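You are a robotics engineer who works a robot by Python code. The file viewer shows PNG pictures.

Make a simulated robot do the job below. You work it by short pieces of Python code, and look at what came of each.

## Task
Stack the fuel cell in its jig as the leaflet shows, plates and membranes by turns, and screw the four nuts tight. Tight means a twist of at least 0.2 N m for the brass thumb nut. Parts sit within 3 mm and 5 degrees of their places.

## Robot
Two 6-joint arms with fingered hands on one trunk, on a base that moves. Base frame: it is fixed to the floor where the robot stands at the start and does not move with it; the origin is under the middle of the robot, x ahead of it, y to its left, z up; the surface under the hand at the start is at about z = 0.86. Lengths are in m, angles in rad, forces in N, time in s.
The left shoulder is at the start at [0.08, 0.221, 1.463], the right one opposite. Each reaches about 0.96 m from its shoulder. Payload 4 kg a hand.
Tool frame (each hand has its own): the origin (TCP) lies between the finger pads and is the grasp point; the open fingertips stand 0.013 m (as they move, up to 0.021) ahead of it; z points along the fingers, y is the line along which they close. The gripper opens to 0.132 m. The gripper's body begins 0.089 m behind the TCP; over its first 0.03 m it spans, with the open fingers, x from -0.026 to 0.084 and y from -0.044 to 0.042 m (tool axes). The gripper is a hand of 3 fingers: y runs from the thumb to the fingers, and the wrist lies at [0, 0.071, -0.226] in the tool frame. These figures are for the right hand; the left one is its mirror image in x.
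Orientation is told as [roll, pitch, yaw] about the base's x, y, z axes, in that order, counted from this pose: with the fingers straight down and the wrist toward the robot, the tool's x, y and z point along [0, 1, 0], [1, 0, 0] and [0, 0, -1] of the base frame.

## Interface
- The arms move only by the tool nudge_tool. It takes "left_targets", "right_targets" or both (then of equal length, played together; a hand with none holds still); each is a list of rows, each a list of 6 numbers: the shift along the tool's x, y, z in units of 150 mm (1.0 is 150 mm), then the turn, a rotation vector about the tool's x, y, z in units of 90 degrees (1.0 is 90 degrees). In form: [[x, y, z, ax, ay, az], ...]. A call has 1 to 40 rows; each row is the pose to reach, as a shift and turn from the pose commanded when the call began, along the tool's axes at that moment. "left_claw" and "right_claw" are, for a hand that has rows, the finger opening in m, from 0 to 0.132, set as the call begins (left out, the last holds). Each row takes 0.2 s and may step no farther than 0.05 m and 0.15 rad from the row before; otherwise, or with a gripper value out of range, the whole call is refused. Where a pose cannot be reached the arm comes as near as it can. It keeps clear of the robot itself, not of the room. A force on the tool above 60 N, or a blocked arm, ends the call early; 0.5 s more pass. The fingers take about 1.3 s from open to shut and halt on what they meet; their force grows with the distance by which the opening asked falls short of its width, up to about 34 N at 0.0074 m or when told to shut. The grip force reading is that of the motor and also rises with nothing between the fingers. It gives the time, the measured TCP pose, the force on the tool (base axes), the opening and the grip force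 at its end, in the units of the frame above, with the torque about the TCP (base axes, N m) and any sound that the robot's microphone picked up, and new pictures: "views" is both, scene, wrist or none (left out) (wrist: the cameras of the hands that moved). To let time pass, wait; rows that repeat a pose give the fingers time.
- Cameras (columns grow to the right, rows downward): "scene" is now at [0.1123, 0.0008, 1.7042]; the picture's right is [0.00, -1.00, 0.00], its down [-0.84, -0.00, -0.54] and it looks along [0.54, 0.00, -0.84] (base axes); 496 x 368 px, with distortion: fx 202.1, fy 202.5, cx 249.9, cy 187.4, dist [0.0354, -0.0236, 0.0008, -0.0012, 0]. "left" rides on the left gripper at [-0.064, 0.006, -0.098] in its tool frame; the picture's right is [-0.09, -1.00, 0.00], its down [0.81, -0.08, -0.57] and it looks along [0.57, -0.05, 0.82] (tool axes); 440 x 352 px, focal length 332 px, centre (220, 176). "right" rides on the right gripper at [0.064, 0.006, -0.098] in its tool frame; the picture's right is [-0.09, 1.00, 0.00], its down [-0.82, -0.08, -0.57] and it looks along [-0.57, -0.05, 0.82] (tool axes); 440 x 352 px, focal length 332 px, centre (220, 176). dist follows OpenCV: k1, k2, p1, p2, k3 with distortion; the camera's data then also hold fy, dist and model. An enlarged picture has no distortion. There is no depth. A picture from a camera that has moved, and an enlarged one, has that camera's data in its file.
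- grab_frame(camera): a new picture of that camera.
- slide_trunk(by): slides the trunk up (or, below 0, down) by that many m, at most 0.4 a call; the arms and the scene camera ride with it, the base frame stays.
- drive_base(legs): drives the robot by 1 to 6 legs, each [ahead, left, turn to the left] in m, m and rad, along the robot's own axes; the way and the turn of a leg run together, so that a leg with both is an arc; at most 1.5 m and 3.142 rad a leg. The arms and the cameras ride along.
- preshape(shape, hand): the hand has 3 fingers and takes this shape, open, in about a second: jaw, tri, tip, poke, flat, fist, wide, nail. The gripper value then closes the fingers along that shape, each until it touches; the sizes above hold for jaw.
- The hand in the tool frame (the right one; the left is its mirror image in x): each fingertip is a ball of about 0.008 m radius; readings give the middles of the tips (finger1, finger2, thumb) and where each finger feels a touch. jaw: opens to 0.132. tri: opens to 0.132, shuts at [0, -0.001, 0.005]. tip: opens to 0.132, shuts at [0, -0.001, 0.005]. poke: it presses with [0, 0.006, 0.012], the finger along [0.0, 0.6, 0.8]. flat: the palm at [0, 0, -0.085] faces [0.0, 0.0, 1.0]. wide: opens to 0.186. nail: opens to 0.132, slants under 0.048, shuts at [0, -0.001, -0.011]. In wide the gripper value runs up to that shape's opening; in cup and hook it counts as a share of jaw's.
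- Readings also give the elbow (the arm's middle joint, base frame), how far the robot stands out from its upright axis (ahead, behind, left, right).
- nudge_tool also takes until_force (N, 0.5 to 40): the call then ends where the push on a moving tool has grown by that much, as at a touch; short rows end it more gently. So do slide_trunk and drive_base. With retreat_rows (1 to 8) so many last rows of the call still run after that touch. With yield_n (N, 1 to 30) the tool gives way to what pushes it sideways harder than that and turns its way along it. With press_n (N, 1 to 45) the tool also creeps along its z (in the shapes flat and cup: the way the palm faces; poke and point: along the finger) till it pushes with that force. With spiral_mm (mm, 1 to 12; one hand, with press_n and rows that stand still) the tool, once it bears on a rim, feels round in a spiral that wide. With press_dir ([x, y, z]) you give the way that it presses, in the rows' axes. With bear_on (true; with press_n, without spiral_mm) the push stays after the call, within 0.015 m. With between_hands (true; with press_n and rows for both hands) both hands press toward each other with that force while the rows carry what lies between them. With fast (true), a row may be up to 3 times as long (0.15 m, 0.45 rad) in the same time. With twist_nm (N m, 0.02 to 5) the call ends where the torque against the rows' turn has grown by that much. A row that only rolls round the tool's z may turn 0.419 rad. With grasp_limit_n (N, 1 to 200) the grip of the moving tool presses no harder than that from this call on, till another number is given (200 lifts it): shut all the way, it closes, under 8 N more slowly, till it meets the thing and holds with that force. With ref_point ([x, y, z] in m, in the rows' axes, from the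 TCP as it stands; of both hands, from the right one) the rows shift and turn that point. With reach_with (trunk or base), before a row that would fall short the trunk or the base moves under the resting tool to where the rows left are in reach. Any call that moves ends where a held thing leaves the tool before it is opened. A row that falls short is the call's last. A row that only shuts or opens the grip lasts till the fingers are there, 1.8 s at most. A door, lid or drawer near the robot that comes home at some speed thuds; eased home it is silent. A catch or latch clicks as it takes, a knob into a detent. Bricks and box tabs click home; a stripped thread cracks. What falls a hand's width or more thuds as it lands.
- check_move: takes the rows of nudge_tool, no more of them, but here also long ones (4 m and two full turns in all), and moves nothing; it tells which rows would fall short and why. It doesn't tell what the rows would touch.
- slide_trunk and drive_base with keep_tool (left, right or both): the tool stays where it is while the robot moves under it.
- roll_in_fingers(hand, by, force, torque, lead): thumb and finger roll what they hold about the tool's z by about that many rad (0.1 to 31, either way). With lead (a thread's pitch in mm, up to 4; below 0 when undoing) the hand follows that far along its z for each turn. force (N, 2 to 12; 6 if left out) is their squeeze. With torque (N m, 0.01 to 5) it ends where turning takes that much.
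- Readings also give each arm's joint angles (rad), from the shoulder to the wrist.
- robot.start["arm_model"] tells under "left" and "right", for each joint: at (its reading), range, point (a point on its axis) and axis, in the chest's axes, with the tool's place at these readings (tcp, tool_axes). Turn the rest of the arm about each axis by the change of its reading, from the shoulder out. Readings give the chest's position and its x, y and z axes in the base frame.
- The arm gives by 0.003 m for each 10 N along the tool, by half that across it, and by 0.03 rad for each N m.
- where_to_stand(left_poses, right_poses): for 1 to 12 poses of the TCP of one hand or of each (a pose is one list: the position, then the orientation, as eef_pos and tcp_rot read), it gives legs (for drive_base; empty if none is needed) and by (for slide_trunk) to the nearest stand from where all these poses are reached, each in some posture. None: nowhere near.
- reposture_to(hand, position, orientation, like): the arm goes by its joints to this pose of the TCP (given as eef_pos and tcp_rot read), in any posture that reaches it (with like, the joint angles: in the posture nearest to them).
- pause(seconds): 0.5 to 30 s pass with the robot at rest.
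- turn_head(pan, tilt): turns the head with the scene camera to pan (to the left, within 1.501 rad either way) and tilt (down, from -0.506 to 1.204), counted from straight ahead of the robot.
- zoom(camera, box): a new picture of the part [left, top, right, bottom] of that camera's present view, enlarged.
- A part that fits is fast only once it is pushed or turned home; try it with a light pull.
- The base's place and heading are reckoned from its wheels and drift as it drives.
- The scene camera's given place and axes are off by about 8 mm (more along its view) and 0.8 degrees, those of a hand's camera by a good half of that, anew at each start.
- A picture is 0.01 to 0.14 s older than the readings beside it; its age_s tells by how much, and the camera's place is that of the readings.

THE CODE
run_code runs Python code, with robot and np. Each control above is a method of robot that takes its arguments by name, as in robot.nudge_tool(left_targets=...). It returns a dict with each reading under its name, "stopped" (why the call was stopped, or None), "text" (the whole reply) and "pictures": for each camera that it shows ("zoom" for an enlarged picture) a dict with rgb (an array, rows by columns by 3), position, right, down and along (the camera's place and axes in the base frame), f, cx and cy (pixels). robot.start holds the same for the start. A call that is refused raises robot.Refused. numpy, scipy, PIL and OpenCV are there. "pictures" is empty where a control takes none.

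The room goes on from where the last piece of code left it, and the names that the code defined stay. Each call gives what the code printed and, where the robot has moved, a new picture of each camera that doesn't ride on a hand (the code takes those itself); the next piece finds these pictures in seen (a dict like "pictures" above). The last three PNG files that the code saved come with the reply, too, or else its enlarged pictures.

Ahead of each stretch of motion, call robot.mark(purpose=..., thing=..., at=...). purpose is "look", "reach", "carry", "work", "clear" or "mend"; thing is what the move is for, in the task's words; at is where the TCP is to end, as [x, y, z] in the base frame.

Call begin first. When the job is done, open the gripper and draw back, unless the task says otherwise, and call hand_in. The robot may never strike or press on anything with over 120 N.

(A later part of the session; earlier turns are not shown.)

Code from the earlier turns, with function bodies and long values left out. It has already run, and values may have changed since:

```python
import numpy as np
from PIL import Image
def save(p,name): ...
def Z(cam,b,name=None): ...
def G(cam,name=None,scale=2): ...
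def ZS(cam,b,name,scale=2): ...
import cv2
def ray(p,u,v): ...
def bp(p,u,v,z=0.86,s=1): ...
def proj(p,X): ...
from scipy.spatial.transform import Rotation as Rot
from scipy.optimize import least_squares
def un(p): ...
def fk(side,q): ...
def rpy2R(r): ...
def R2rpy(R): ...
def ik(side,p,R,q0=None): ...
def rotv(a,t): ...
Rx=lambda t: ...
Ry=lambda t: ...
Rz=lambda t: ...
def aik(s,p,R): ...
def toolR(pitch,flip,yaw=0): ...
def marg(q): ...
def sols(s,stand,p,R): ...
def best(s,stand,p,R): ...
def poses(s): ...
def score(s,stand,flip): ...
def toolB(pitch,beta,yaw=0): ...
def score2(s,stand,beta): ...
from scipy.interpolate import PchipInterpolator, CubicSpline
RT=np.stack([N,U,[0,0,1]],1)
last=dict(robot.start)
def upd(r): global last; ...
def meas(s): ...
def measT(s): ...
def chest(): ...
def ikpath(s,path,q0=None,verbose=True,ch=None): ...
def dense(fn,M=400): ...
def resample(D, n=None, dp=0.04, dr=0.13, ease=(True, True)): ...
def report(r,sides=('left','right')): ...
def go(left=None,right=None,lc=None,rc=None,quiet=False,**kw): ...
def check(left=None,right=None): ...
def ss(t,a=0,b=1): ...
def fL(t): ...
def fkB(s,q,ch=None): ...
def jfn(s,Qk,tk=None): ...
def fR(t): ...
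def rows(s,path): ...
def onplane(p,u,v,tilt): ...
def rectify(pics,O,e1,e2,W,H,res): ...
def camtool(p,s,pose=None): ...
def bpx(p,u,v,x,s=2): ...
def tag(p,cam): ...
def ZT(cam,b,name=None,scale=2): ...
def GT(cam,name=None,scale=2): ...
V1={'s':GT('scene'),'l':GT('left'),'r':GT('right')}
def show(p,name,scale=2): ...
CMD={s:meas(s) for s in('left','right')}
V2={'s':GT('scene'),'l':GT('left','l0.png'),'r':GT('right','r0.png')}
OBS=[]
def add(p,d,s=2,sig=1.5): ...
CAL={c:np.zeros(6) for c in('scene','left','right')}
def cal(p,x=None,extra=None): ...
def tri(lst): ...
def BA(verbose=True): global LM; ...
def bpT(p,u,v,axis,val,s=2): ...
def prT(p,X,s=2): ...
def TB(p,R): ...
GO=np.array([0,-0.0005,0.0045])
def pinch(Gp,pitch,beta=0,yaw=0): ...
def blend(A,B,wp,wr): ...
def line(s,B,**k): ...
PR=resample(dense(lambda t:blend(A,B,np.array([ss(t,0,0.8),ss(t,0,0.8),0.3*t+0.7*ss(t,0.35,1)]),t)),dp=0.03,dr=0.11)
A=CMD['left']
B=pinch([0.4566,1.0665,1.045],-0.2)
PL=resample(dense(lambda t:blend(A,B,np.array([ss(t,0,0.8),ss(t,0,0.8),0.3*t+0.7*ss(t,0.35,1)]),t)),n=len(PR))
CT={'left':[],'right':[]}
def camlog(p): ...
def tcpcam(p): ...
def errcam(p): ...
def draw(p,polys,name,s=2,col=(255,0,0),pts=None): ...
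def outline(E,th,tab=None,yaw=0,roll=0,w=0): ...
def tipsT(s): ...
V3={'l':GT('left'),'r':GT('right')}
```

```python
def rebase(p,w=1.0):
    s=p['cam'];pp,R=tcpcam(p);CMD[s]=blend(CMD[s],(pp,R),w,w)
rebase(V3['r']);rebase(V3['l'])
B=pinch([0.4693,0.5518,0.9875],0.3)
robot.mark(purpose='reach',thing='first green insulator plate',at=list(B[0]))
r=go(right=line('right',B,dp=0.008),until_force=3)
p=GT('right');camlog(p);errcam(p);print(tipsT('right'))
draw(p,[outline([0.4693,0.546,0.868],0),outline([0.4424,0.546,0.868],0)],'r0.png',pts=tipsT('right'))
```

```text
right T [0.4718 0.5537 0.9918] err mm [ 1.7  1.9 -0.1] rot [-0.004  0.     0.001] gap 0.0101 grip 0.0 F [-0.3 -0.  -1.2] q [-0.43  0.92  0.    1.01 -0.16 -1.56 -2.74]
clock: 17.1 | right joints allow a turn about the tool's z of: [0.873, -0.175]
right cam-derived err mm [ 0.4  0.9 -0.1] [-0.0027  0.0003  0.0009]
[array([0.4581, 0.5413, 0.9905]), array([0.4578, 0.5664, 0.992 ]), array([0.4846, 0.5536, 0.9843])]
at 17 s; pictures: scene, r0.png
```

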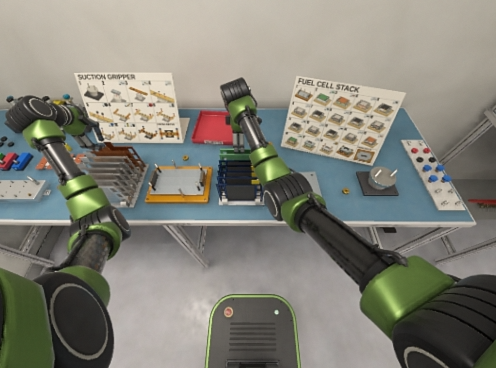

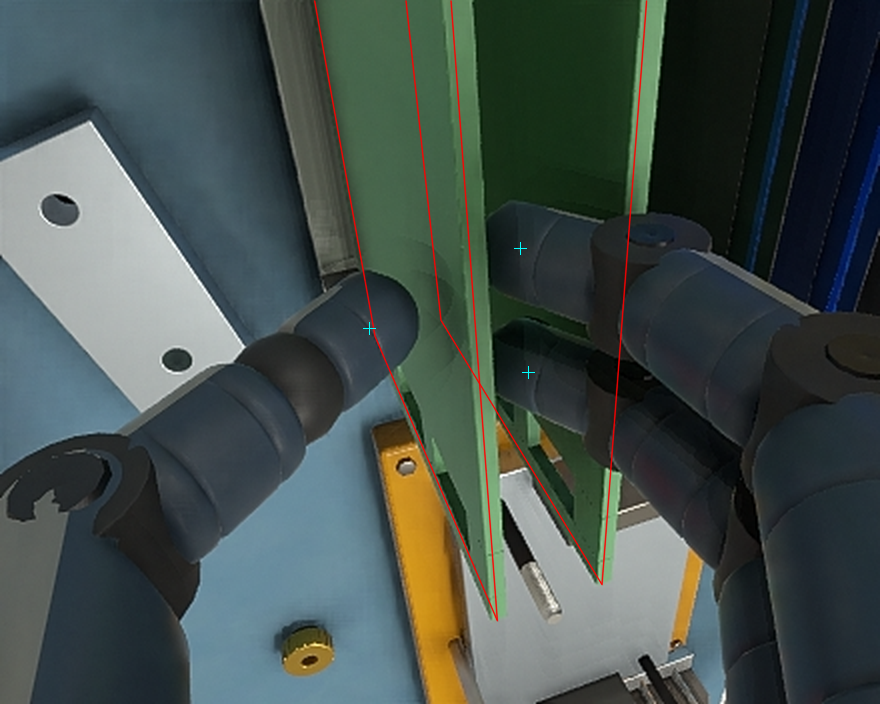

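```python
robot.mark(purpose='carry',thing='first green insulator plate',at=list(RT@np.array([0.33,0.812,0.92])))
r=go(right=[CMD['right']],rc=0.0)
print(last['right_fingertips'])
A=CMD['right'];B=pinch([0.4693,0.5518,1.0025],0.06)
def pivot(Ga,pa,Gb,pb,beta=0,f=lambda t:t,**k):
    return resample(dense(lambda t:pinch(np.array(Ga)+(np.array(Gb)-Ga)*t,pa+(pb-pa)*f(t),beta),100),**k)
r=go(right=pivot([0.4693,0.5518,0.9875],0.3,[0.4693,0.5518,1.0025],0.06,dp=0.006,dr=0.09)+[B,B])
print(last['right_fingertips'],last['right_moment'])
p=GT('right');camlog(p);errcam(p)
draw(p,[outline([0.4693,0.546,0.883],0),outline([0.4424,0.546,0.868],0)],'r0.png',pts=tipsT('right'))
```

```text
right T [0.4718 0.5537 0.9915] err mm [ 1.6  1.9 -0.4] rot [-0.002 -0.002  0.   ] gap 0.0021 grip 34.5 F [ 0.7 -0.8 -0.9] q [-0.43  0.92  0.    1.02 -0.16 -1.56 -2.74]
clock: 18.5 | left_mean force: [0.2, -0.11, 0.01] | right_mean force: [-0.01, 0.19, 0.26] | right_touch: [[0.0128, 0.002, 0.0033], [-0.012, 0.0028, 0.0031], [-0.0008, -0.0004, 0.0043]] | right joints allow a turn about the tool's z of: [0.873, -0.175]
[[0.0126, 0.0084, 0.0058], [-0.0114, 0.0078, 0.0059], [0.0009, -0.0053, 0.0033]]
right T [0.4686 0.5523 1.0079] err mm [-0.4  0.5  0.9] rot [-0.002  0.007  0.001] gap 0.0023 grip 34.1 F [-1.7  1.1 -0.8] q [-0.46  0.77  0.    1.32 -0.27 -1.52 -2.74]
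clock: 20.5 | left_mean force: [-0.12, -0.01, 0.13] | right_mean force: [-0.4, 0.32, -1.27] | right_touch: [[0.0117, 0.0022, 0.0043], [-0.0116, 0.0029, 0.0038], [0.0005, -0.0012, 0.003]] | right joints allow a turn about the tool's z of: [1.396, -0.175]
[[0.0121, 0.0084, 0.0038], [-0.0125, 0.0082, 0.004], [-0.0001, -0.0064, 0.0031]] [0.1, 0.05, -0.01]
right cam-derived err mm [-0.1  0.7  0.2] [-0.0009  0.0067 -0.0013]
at 20 s; pictures: scene, r0.png
```

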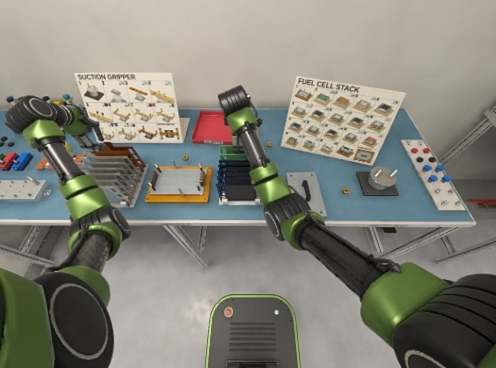

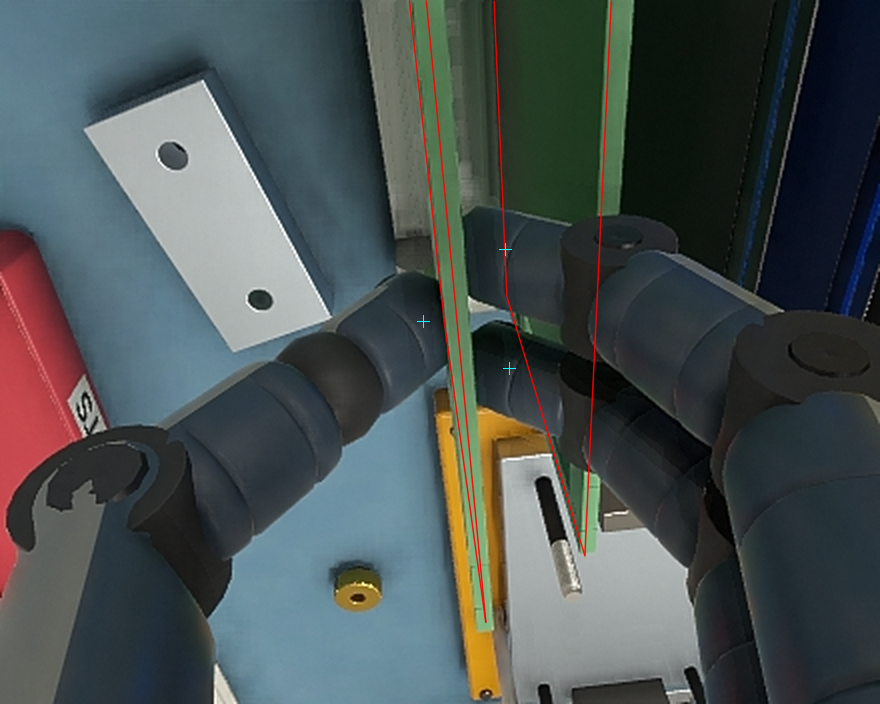

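```python
JN,JU,JZ=0.3884,0.8062,0.8933
def hand_for(E,th,L,off,delta=0.0,beta=0,yaw=0):
    Rp=Rz(yaw)@Ry(-th);Gp=np.asarray(E,float)+Rp@np.array([0,off,L]);return pinch(Gp,-th+delta,beta,yaw)
def keypath(K,L,off,beta=0,start=None,**k):
    K=np.array(K,float) # En,Eu,Ez,theta,delta
    d=np.r_[0,np.cumsum(np.linalg.norm(np.diff(K[:,:3],axis=0),axis=1)+0.13*np.abs(np.diff(K[:,3]))+0.05*np.abs(np.diff(K[:,4]))+1e-6)];f=PchipInterpolator(d/d[-1],K,axis=0)
    def fn(t):
        x=f(t);return hand_for(x[:3],x[3],L,off,x[4],beta)
    D=dense(fn,300)
    if start is not None:
        dp=start[0]-D[0][0];dr=Rot.from_matrix(start[1]@D[0][1].T).as_rotvec()
        D=[(p+dp*(1-ss(i/300,0.2,0.7)),Rot.from_rotvec(dr*(1-ss(i/300,0.2,0.7))).as_matrix()@R) for i,(p,R) in enumerate(D)]
    return resample(D,**k)
Lg,offg=0.1195,0.0065
K=[[0.4693,0.5455,0.883,0,0.06],[0.4693,0.5455,0.925,0,0.04],[0.474,0.5455,0.975,0.10,0.02],[0.475,0.575,1.015,0.32,0],[0.455,0.68,1.015,0.65,0],[0.425,0.785,0.985,0.82,0],[0.414,JU,0.96,0.85,0],[0.412,JU,0.935,0.85,0]]
PR=keypath(K,Lg,offg,start=CMD['right'],dp=0.035,dr=0.11)
K2=[[0.412,JU,0.935,0.85,0],[0.43,JU,0.908,0.95,0],[0.452,JU,0.8975,1.08,0],[0.4535,JU,0.8953,1.38,0.23]]
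P2=keypath(K2,Lg,offg)
Q=ikpath('right',PR+P2);print(Q.round(2));check(right=PR+P2)
```

```text
right rows 21 min margins [0.71 1.34 9.   0.64 0.9  0.41 0.21] max step [0.08 0.06 0.   0.18 0.19 0.08 0.22] end [-1.16  0.65  0.    0.67 -1.96 -1.27 -1.2 ]
[[-0.46  0.79  0.    1.32 -0.27 -1.52 -2.75]
 [-0.46  0.82  0.    1.36 -0.28 -1.56 -2.76]
 [-0.48  0.82  0.    1.45 -0.31 -1.6  -2.78]
 [-0.51  0.79  0.    1.58 -0.37 -1.6  -2.79]
 [-0.56  0.75  0.    1.68 -0.45 -1.57 -2.78]
 [-0.62  0.7   0.    1.74 -0.54 -1.5  -2.75]
 [-0.71  0.64  0.    1.78 -0.65 -1.42 -2.69]
 [-0.79  0.6   0.    1.78 -0.77 -1.34 -2.61]
 [-0.87  0.58  0.    1.75 -0.88 -1.28 -2.52]
 [-0.94  0.57  0.    1.7  -1.   -1.24 -2.43]
 [-1.    0.58  0.    1.62 -1.1  -1.21 -2.32]
 [-1.05  0.59  0.    1.53 -1.21 -1.19 -2.21]
 [-1.1   0.6   0.    1.43 -1.3  -1.18 -2.1 ]
 [-1.14  0.62  0.    1.32 -1.39 -1.18 -1.98]
 [-1.15  0.6   0.    1.28 -1.42 -1.18 -1.91]
 [-1.15  0.6   0.    1.25 -1.44 -1.18 -1.88]
 [-1.15  0.59  0.    1.2  -1.5  -1.16 -1.8 ]
 [-1.15  0.58  0.    1.06 -1.66 -1.15 -1.6 ]
 [-1.14  0.61  0.    0.89 -1.85 -1.18 -1.39]
 [-1.15  0.63  0.    0.74 -1.95 -1.24 -1.25]
 [-1.16  0.65  0.    0.67 -1.96 -1.27 -1.2 ]]
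right hand would fall short: row 14, 15, 16, 17, 18, 19, 20, 21 (row 14: the arm would meet the other arm; short by 0.019 m and 0.017 rad; another posture of the arm reaches the last pose; with reach_with the robot looks for a place from which the rows are in reach)
right fingertips at the last pose, as now bent (base frame): [[0.832, 0.248, 0.911], [0.851, 0.263, 0.911], [0.845, 0.251, 0.925]]
at 20 s; pictures: scene
```

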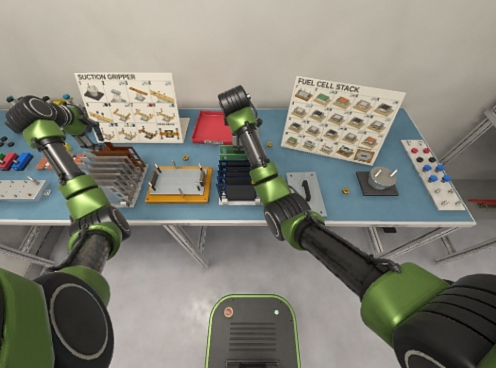

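```python
def links(s,q):
    cp,cR=chest();p,R,P=fk(s,q);W=lambda x:RT.T@(cp+cR@x)
    return [W(P[1]),W(P[3]),W(P[5]),W(p-R[:,2]*0.14),W(p-R[:,2]*0.09)]
def clear(ql,qr):
    a=links('left',ql);b=links('right',qr)
    A=np.concatenate([np.linspace(x,y,15) for x,y in zip(a[:-1],a[1:])]);B=np.concatenate([np.linspace(x,y,15) for x,y in zip(b[:-1],b[1:])])
    return np.linalg.norm(A[:,None]-B[None],axis=2).min()
ql=np.array(last['left_joint angles'])
print([round(clear(ql,q),3) for q in Q])
Km=[[0.455,0.68,1.015,0.65,0],[0.425,0.785,0.985,0.82,0],[0.414,JU,0.96,0.85,0]]+K2
Qm=ikpath('right',keypath(Km,0.144,-0.055),q0=Q[9])
for Gp,pit in(([0.2937,1.1215,1.045],-0.15),([0.3747,1.1215,1.045],-0.15),([0.429,1.1215,1.045],-0.15),([0.4566,1.0665,1.045],-0.2),([0.40,1.16,1.06],-0.2),([0.40,1.2,1.06],-0.2),([0.35,1.18,1.06],-0.2),([0.44,1.15,1.06],-0.2),([0.44,1.15,1.12],-0.1)):
    q=ikpath('left',[pinch(Gp,pit)],verbose=False)[0]
    print(Gp,q.round(2),'green',round(min(clear(q,x) for x in Q),3),'mem',round(min(clear(q,x) for x in Qm),3))
```

```text
[np.float64(0.415), np.float64(0.413), np.float64(0.411), np.float64(0.405), np.float64(0.385), np.float64(0.359), np.float64(0.325), np.float64(0.288), np.float64(0.251), np.float64(0.214), np.float64(0.178), np.float64(0.143), np.float64(0.107), np.float64(0.075), np.float64(0.067), np.float64(0.069), np.float64(0.072), np.float64(0.092), np.float64(0.124), np.float64(0.149), np.float64(0.16)]
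right rows 10 min margins [0.71 1.53 9.   0.64 0.96 0.71 0.43] max step [0.07 0.04 0.   0.14 0.21 0.05 0.23] end [-1.15  0.38  0.    1.13 -1.9  -1.2  -1.39]
[0.2937, 1.1215, 1.045] [ 0.89  0.59  0.    1.75  0.63 -1.68  2.54] green 0.128 mem 0.153
[0.3747, 1.1215, 1.045] [ 0.78  0.71  0.    1.52  0.56 -1.54  2.55] green 0.102 mem 0.135
[0.429, 1.1215, 1.045] [ 0.71  0.81  0.    1.32  0.52 -1.44  2.54] green 0.092 mem 0.128
[0.4566, 1.0665, 1.045] [ 0.62  0.75  0.    1.42  0.49 -1.39  2.63] green 0.066 mem 0.107
[0.4, 1.16, 1.06] [ 0.8   0.82  0.    1.34  0.61 -1.46  2.49] green 0.115 mem 0.147
[0.4, 1.2, 1.06] [ 0.85  0.9   0.    1.18  0.64 -1.41  2.41] green 0.132 mem 0.162
[0.35, 1.18, 1.06] [ 0.89  0.77  0.    1.43  0.66 -1.53  2.46] green 0.131 mem 0.159
[0.44, 1.15, 1.06] [ 0.75  0.87  0.    1.22  0.58 -1.38  2.5 ] green 0.106 mem 0.141
[0.44, 1.15, 1.12] [ 0.72  1.02  0.    1.15  0.5  -1.52  2.56] green 0.121 mem 0.155
at 20 s; pictures: none, as the robot has not moved
```

```python
A=CMD['left'];B=pinch([0.36,1.2,1.07],-0.2)
PL=resample(dense(lambda t:blend(A,B,np.array([ss(t,0.1,1),ss(t,0.1,1),ss(t,0,0.5)]),t)),n=10)
r=check(PL,PR+P2)
if 'short' not in r['text']:
    robot.mark(purpose='carry',thing='first green insulator plate',at=list(P2[-1][0]))
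    r=go(PL,PR)
    print(last['right_fingertips'],last['right_moment'])
    H={'r':GT('right'),'s':ZT('scene',[137,140,220,202]),'l':GT('left')}
    for k in'lr':camlog(H[k]);errcam(H[k])
    ol=[outline([0.412,JU,0.935],0.85)]
    draw(H['s'],ol,'z0.png');draw(H['r'],ol,'r0.png');draw(H['l'],ol,'l0.png')
```

```text
every row is in reach
left fingertips at the last pose, as now bent (base frame): [[1.157, 0.494, 1.066], [1.139, 0.479, 1.066], [1.165, 0.467, 1.072]]
right fingertips at the last pose, as now bent (base frame): [[0.832, 0.248, 0.911], [0.851, 0.263, 0.911], [0.845, 0.251, 0.925]]
left T [0.358  1.1987 1.0732] err mm [-0.6 -1.3 -1.1] rot [ 0.003  0.003 -0.003] gap 0.0121 grip 0.1 F [ 0.6  0.1 -0.5] q [ 0.9   0.83  0.    1.36  0.66 -1.53  2.44]
right T [0.3189 0.8134 1.0177] err mm [0.4 0.7 1.2] rot [ 0.     0.004 -0.002] gap 0.0026 grip 34.4 F [-0.  -0.2 -0.7] q [-1.16  0.6   0.    1.26 -1.43 -1.19 -1.88]
clock: 24.2 | right_touch: [[0.0124, 0.0032, 0.0046], [-0.0118, 0.0019, 0.004], [-0.0007, -0.001, 0.0036]] | left joints allow a turn about the tool's z of: [1.047, -0.524] | right joints allow a turn about the tool's z of: [1.571, -0.873]
[[0.0117, 0.007, 0.0037], [-0.0114, 0.006, 0.0034], [-0.0001, -0.0064, 0.0031]] [0.06, 0.03, 0.01]
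left cam-derived err mm [-1.2 -0.1 -2. ] [ 0.003   0.0027 -0.0017]
right cam-derived err mm [ 1.1  1.8 -0.4] [ 0.0007  0.003  -0.0017]
at 24 s; pictures: scene, z0.png, r0.png, l0.png
```

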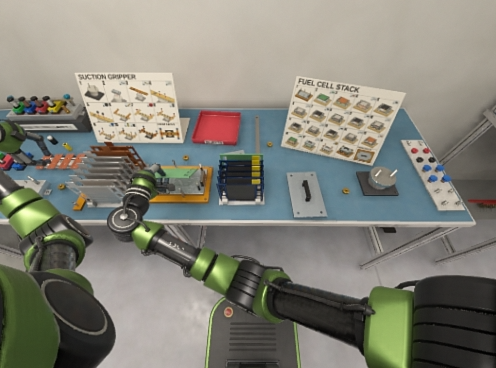

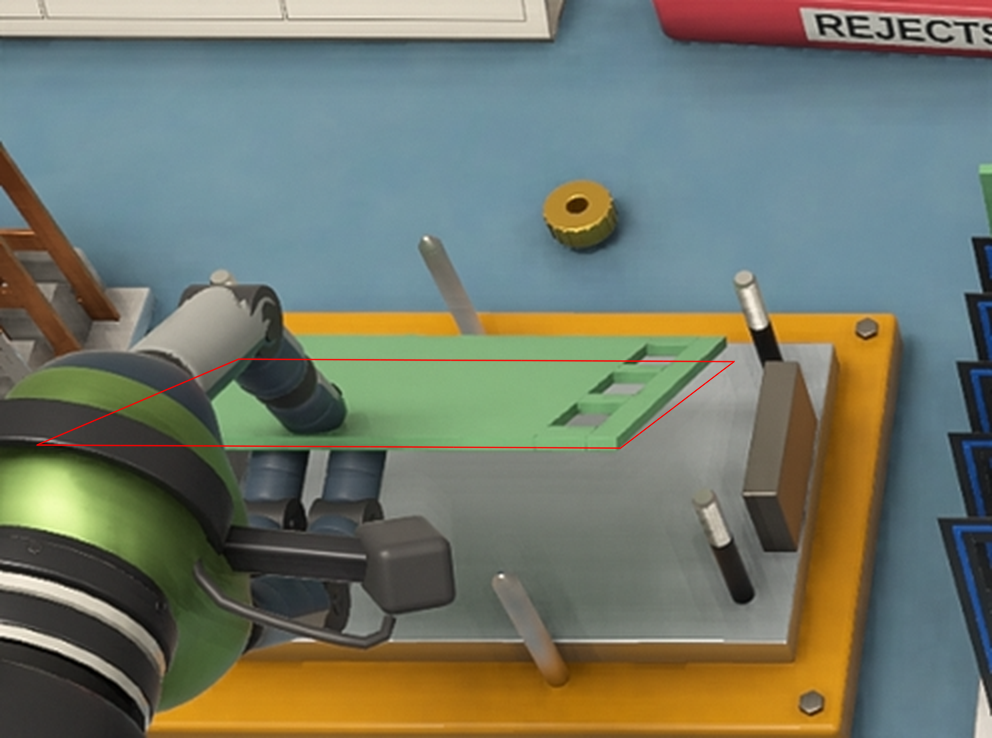

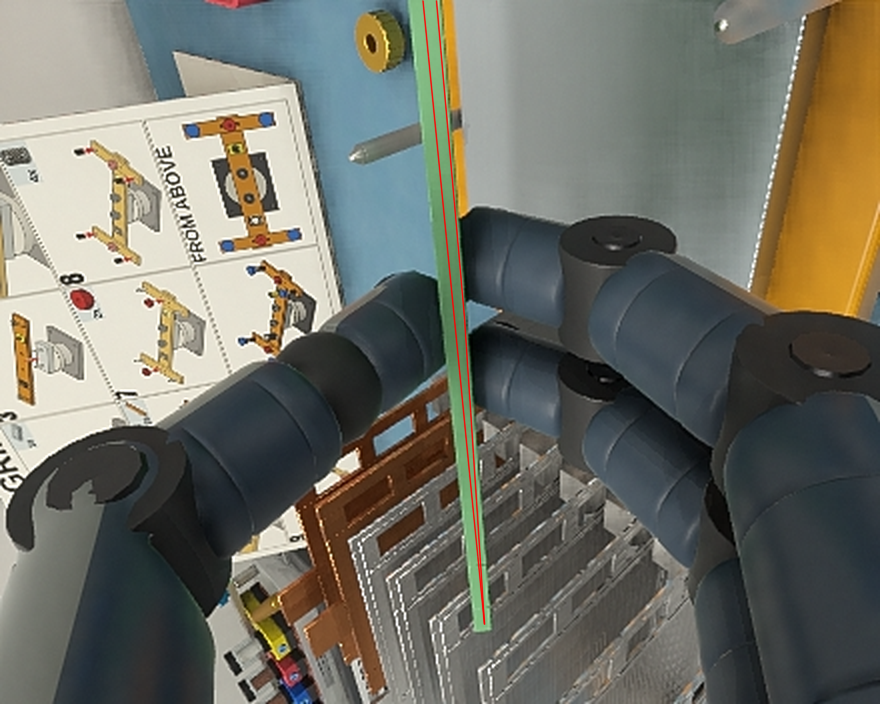

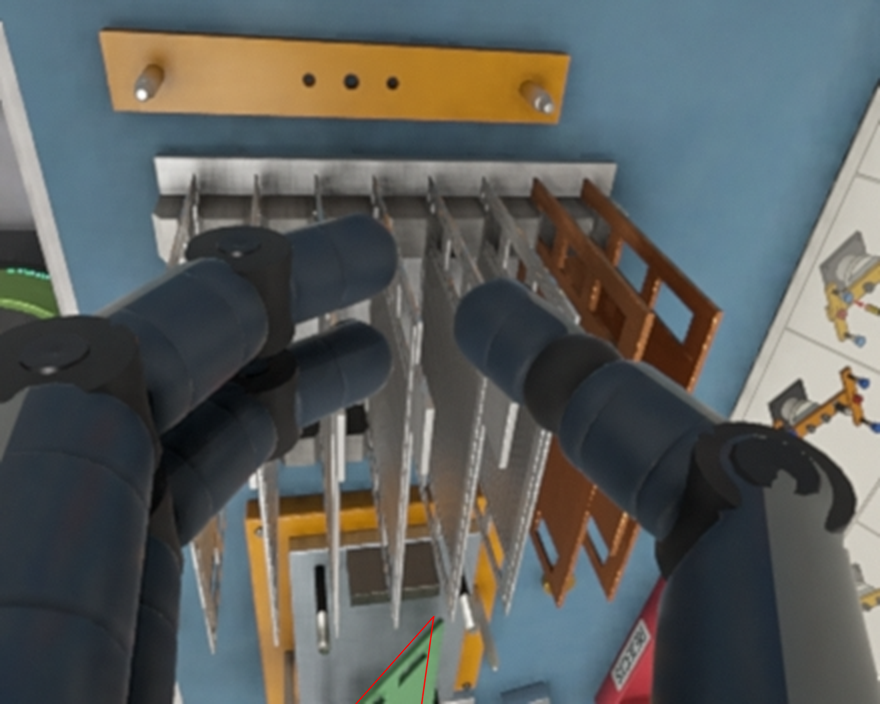

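```python
H['lz']=ZT('left',[150,264,260,352],'z1.png')
def plate_pt(x,c): # x: En,Eu,Ez,th,yaw,roll ; c=(w,b,a)
    return np.asarray(x[:3])+Rz(x[4])@Rx(x[5])@Ry(-x[3])@np.array(c,float)
def fitplate(x0,clicks,L=None,off=None,side=None):
    x0=np.array(x0,float)
    def f(x):
        r=[(prT(p,plate_pt(x,c))-uv)/1.5 for p,c,uv in clicks]
        r.append((x-x0)/np.array([.02,.004,.02,.2,.02,.02]))
        if side:
            pp,R=CMD[side];Gp=RT.T@(pp+R@GO);r.append((plate_pt(x,(0,off,L))-Gp)/0.002)
        return np.concatenate(r)
    s=least_squares(f,x0,x_scale=0.001);x=s.x
    print('fit E',x[:3],'th,yaw,roll',x[3:].round(4),'res',(s.fun[:2*len(clicks)]*1.5).round(1))
    print(' side offsets mm: rear edge %.1f, front edge %.1f'%((x[1]-JU)*1000,(plate_pt(x,(0,0,0.13))[1]-JU)*1000))
    return x
def ol6(x,tab=None,w=0): return outline(x[:3],x[3],tab,x[4],x[5],w)
cl=[(H['s'],(0.002,-.085,0),(725,337)),(H['s'],(0.002,-.085,.13),(616,436)),(H['s'],(-0.002,-.085,.13),(619,448)),(H['r'],(0.002,.085,.13),(475,630)),(H['r'],(-0.002,.085,.13),(490,629)),(H['l'],(0.002,.085,0),(442,619))]
x=fitplate([0.412,JU,0.935,0.85,0,0],cl,Lg,offg,'right')
draw(H['lz'],[ol6(x,w=0.002),ol6(x,w=-0.002)],'z1.png');draw(H['s'],[ol6(x,w=0.002)],'z0.png')
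```

```text
fit E [0.4159 0.8091 0.9388] th,yaw,roll [0.8852 0.0134 0.0046] res [-0.4  0.5  0.7 -0.8 -1.   0.6 -1.1  0.   1.3 -0.6 -0.3  1.5]
 side offsets mm: rear edge 2.9, front edge 1.2
at 24 s; pictures: z1.png, z0.png
```

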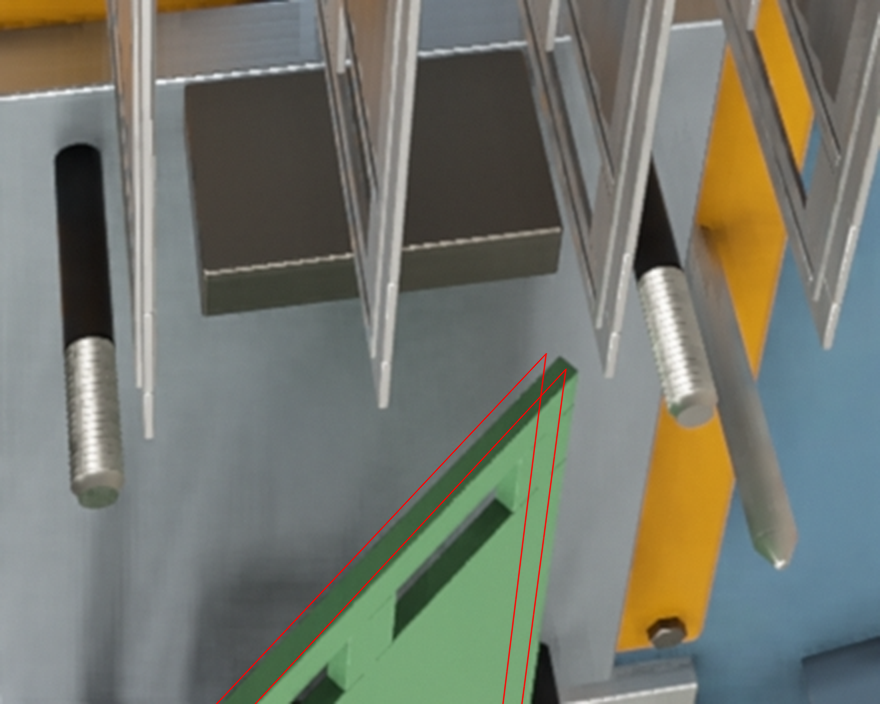

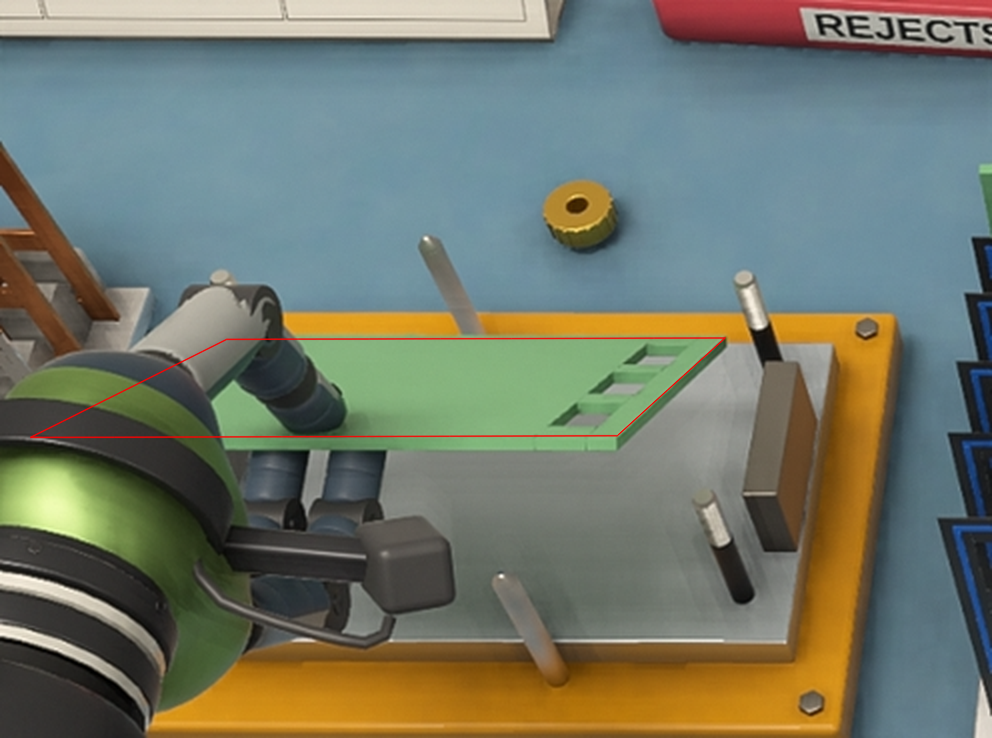

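```python
def tie(p,d):
    p.pop('off',None)
    e=np.array([np.array(uv)-prT(p,LM[k]) for k,uv in d.items()]);print(p['cam'],'landmark offsets',e.round(1).tolist());p['off']=e.mean(0)/2
def prT(p,X,s=2): return (proj(cal(p),np.asarray(X)@RT.T)+p.get('off',0)+.5)*s-.5
tie(H['s'],dict(rBR=(743,276),rFR=(703,496),pB=(428,239),pF=(500,576),nut1=(577,204)))
tie(H['lz'],dict(rBL=(693,411),rFL=(97,497),pB=(779,565),bBR=(666,633)))
tie(H['r'],dict(pB=(350,156),pF=(718,26),nut1=(370,42)))
cl=cl[:5]+[(H['lz'],(0.002,.085,0),(577,370)),(H['lz'],(-0.002,.085,0),(560,356))]
x=fitplate([0.412,JU,0.935,0.85,0,0],cl,Lg,offg,'right')
draw(H['lz'],[ol6(x,w=0.002),ol6(x,w=-0.002)],'z1.png');draw(H['s'],[ol6(x,w=0.002)],'z0.png')
```

```text
scene landmark offsets [[-2.0, -1.6], [-1.6, -1.2], [0.8, 1.0], [-2.6, 2.1], [-0.5, -0.8]]
left landmark offsets [[-1.7, -0.4], [-3.8, -0.7], [2.2, -0.7], [-0.1, -1.0]]
right landmark offsets [[-0.1, -0.4], [4.5, 7.9], [-0.4, -2.8]]
fit E [0.4174 0.8093 0.9393] th,yaw,roll [0.8962 0.0097 0.0105] res [-1.7 -2.4  0.2  0.6 -1.5  1.8 -2.1 -1.1  0.2 -1.8  0.4  1.2 -2.3 -0.7]
 side offsets mm: rear edge 3.1, front edge 1.3
at 24 s; pictures: z1.png, z0.png
```

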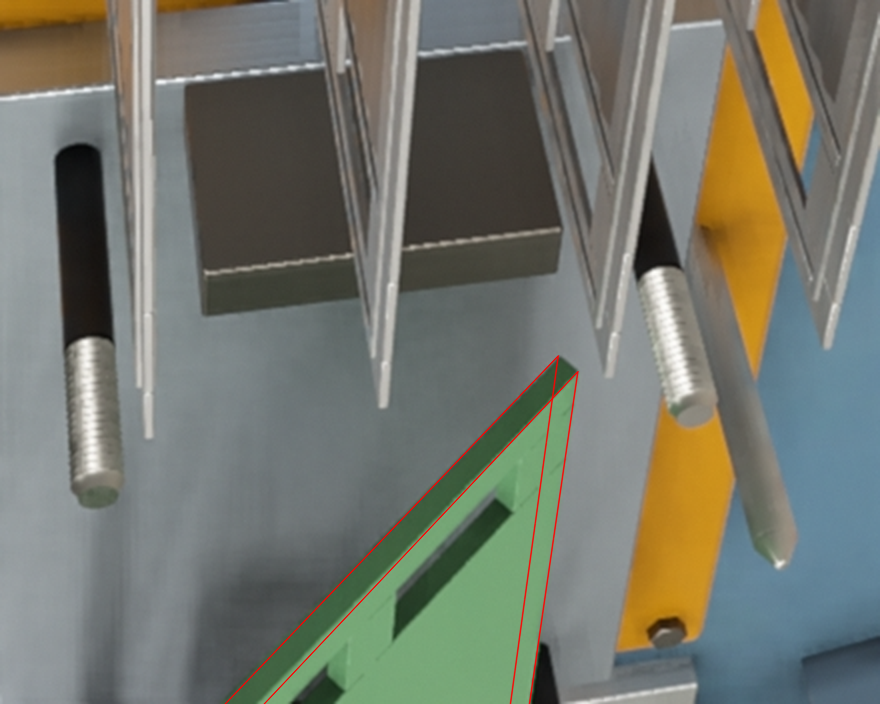

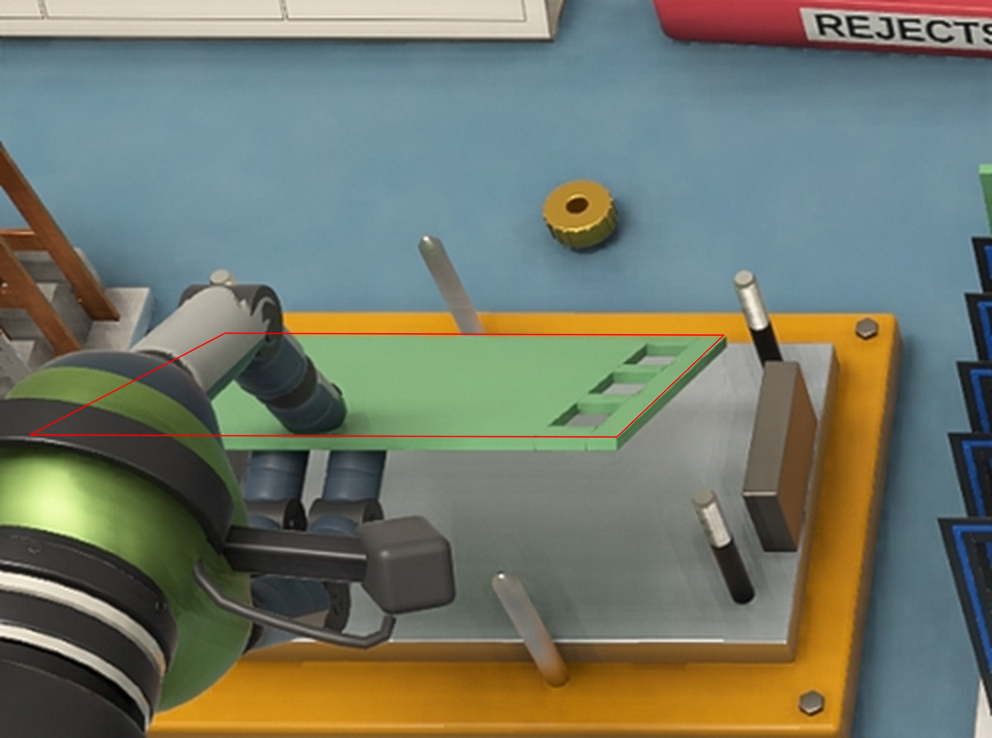

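```python
def grasp_of(side,x):
    pp,R=CMD[side];Rp=Rz(x[4])@Rx(x[5])@Ry(-x[3])
    return Rp.T@(RT.T@(pp+R@GO)-x[:3]),Rp.T@RT.T@R
def hand_g(g,k):
    # k: En,Eu,Ez,th,delta,yaw,roll
    k=np.r_[k,np.zeros(7-len(k))];Rp=Rz(k[5])@Rx(k[6])@Ry(-k[3]);R=Ry(k[4])@Rp@g[1]
    return TB(k[:3]+Rp@g[0]-R@GO,R)
def keypath_g(K,g,**kw):
    K=np.array([np.r_[k,np.zeros(7-len(k))] for k in K])
    d=np.r_[0,np.cumsum(np.linalg.norm(np.diff(K[:,:3],axis=0),axis=1)+0.13*np.abs(np.diff(K[:,3]))+0.05*np.abs(np.diff(K[:,4]))+1e-6)];f=PchipInterpolator(d/d[-1],K,axis=0)
    return resample(dense(lambda t:hand_g(g,f(t)),200),**kw)
x=np.array([0.4172,0.8092,0.9392,0.894,0.010,0.009]);g=grasp_of('right',x);print(g[0])
K=[[*x[:4],0,x[4],x[5]],[0.420,JU,0.922,0.90,0],[0.436,JU,0.905,0.96,0],[0.4515,JU,0.898,1.08,0],[0.4525,JU,0.8953,1.2,0.03],[0.453,JU,0.8953,1.39,0.2]]
P2=keypath_g(K,g,dp=0.012,dr=0.05)
ikpath('right',P2);r=check(right=P2)
if 'short' not in r['text']:
    r=go(right=P2,until_force=5)
    print(last['right_fingertips'],last['right_moment'])
    H={'r':GT('right'),'s':ZT('scene',[137,150,220,212]),'lz':ZT('left',[120,240,260,352])}
    camlog(H['r']);errcam(H['r'])
    ol=[outline([0.453,JU,0.8953],1.39,w=0.002)]
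    draw(H['s'],ol,'z0.png');draw(H['r'],ol,'r0.png');draw(H['lz'],ol,'l0.png')
```

```text
[-0.0013  0.0051  0.1207]
right rows 12 min margins [0.7  1.51 9.   0.62 0.9  0.72 1.14] max step [0.01 0.02 0.   0.09 0.08 0.04 0.09] end [-1.16  0.66  0.    0.66 -1.96 -1.28 -1.2 ]
every row is in reach
right fingertips at the last pose, as now bent (base frame): [[0.83, 0.248, 0.91], [0.849, 0.263, 0.909], [0.842, 0.252, 0.923]]
right T [0.3305 0.8134 0.917 ] err mm [ 0.8  2.  -0.1] rot [ 0.001  0.001 -0.001] gap 0.0025 grip 34.4 F [-0.5  0.5 -0.4] q [-1.17  0.65  0.    0.67 -1.94 -1.29 -1.22]
clock: 29.0 | right_touch: [[0.0115, 0.0036, 0.0036], [-0.0106, 0.0038, 0.0028], [-0.0006, -0.001, 0.0042]] | right joints allow a turn about the tool's z of: [0.349, -1.222]
[[0.0124, 0.0072, 0.0038], [-0.0127, 0.0082, 0.0039], [-0.0001, -0.0064, 0.0031]] [-0.09, -0.08, -0.01]
right cam-derived err mm [0.3 1.  0.8] [ 0.0005  0.0009 -0.    ]
at 29 s; pictures: scene, z0.png, r0.png, l0.png
```

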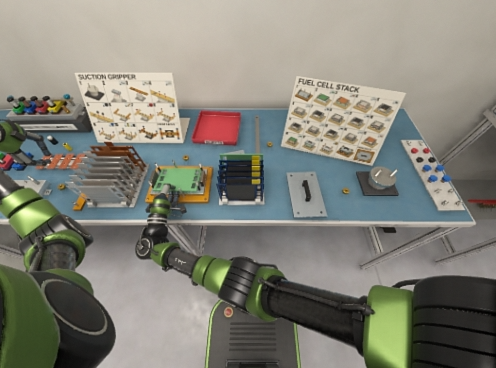

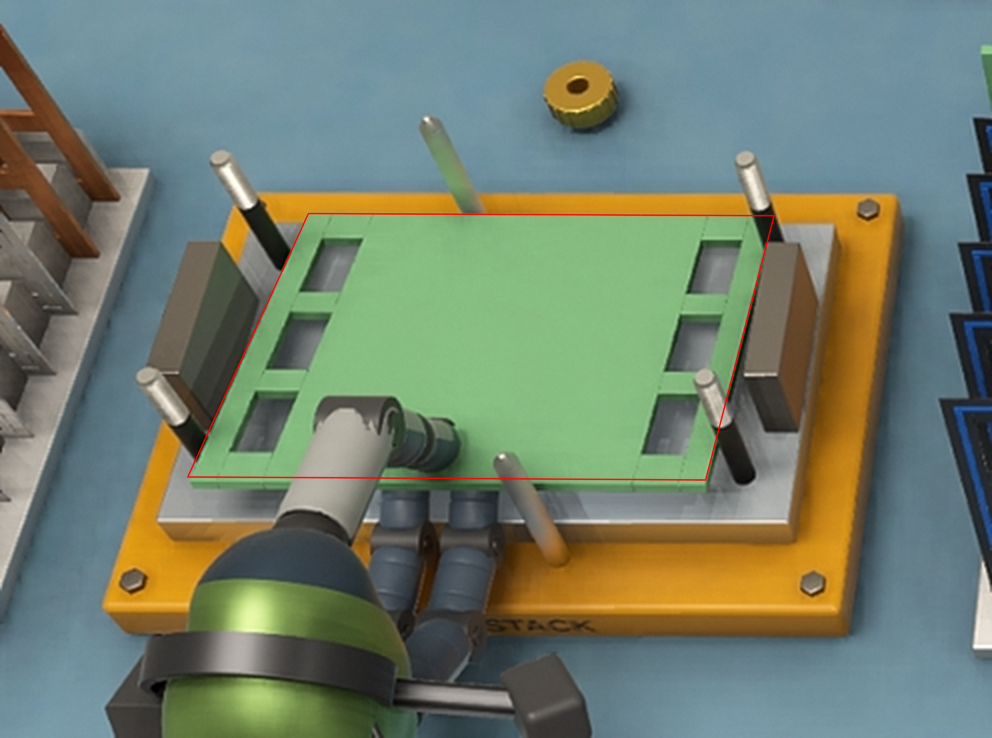

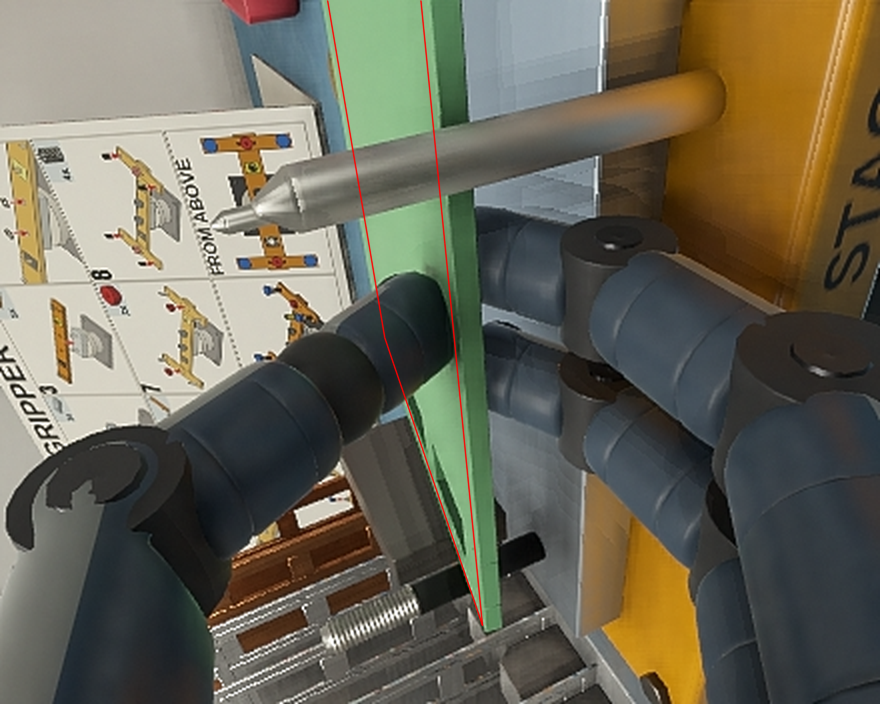

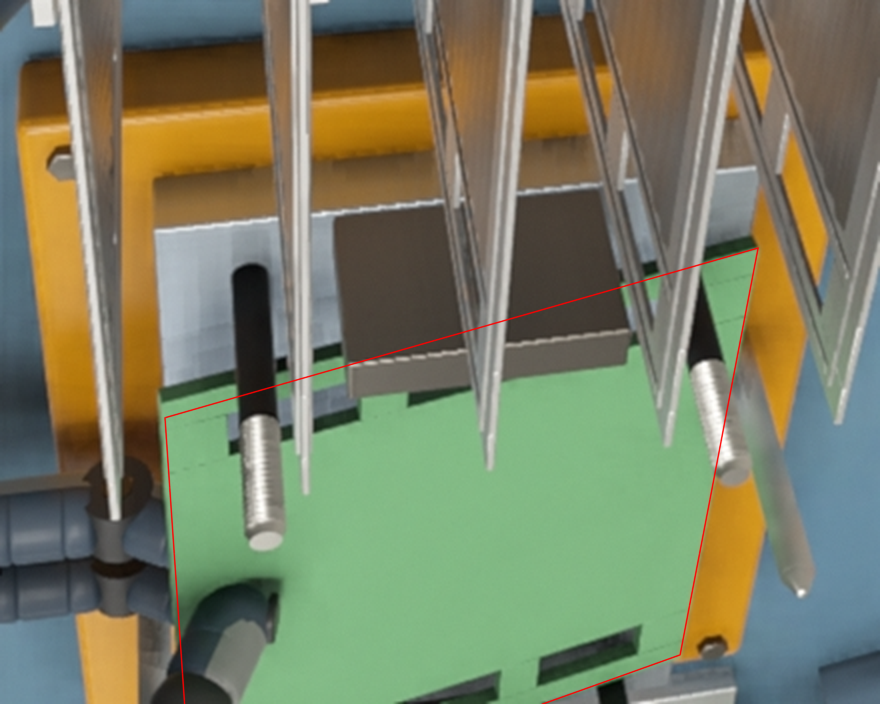

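```python
def shiftT(P,d,dpitch=0):
    p,R=P;Gp=p+R@GO;R2=RT@Ry(dpitch)@RT.T@R;return Gp+RT@np.array(d,float)-R2@GO,R2
A=CMD['right']
robot.mark(purpose='clear',thing='first green insulator plate',at=list(shiftT(A,[-0.035,0,0])[0]))
r=go(right=[A],rc=0.009)
r=go(right=[shiftT(A,d) for d in([-0.004,0,0],[-0.009,0,-0.0005],[-0.014,0,-0.0015],[-0.02,0,-0.002],[-0.032,0,-0.001])],until_force=6)
H={'r':GT('right'),'s':ZT('scene',[137,150,220,212]),'lz':ZT('left',[120,240,260,352])}
ol=[outline([JN+0.065,JU,0.8953],np.pi/2,w=0.002)]
draw(H['s'],ol,'z0.png');draw(H['r'],ol,'r0.png');draw(H['lz'],ol,'l0.png')
```

```text
right T [0.3307 0.8128 0.9166] err mm [ 1.   1.5 -0.5] rot [ 0.001  0.004 -0.001] gap 0.0114 grip 2.2 F [0.4 0.2 0.8] q [-1.17  0.65  0.    0.68 -1.94 -1.28 -1.22]
clock: 30.2 | left_mean force: [0.01, -0.02, 0.03] | right_mean force: [0.09, 0.08, 0.59] | right_touch: [[0.0109, 0.0152, 0.003], [-0.0121, 0.018, 0.002], -] | right joints allow a turn about the tool's z of: [0.349, -1.222]
right T [0.2983 0.8129 0.9169] err mm [0.6 1.5 0.8] rot [ 0.001  0.004 -0.002] gap 0.0088 grip 0.0 F [0.8 0.6 0. ] q [-1.22  0.59  0.    0.78 -1.91 -1.32 -1.28]
clock: 32.1 | right joints allow a turn about the tool's z of: [0.524, -1.222]
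at 32 s; pictures: scene, z0.png, r0.png, l0.png
```

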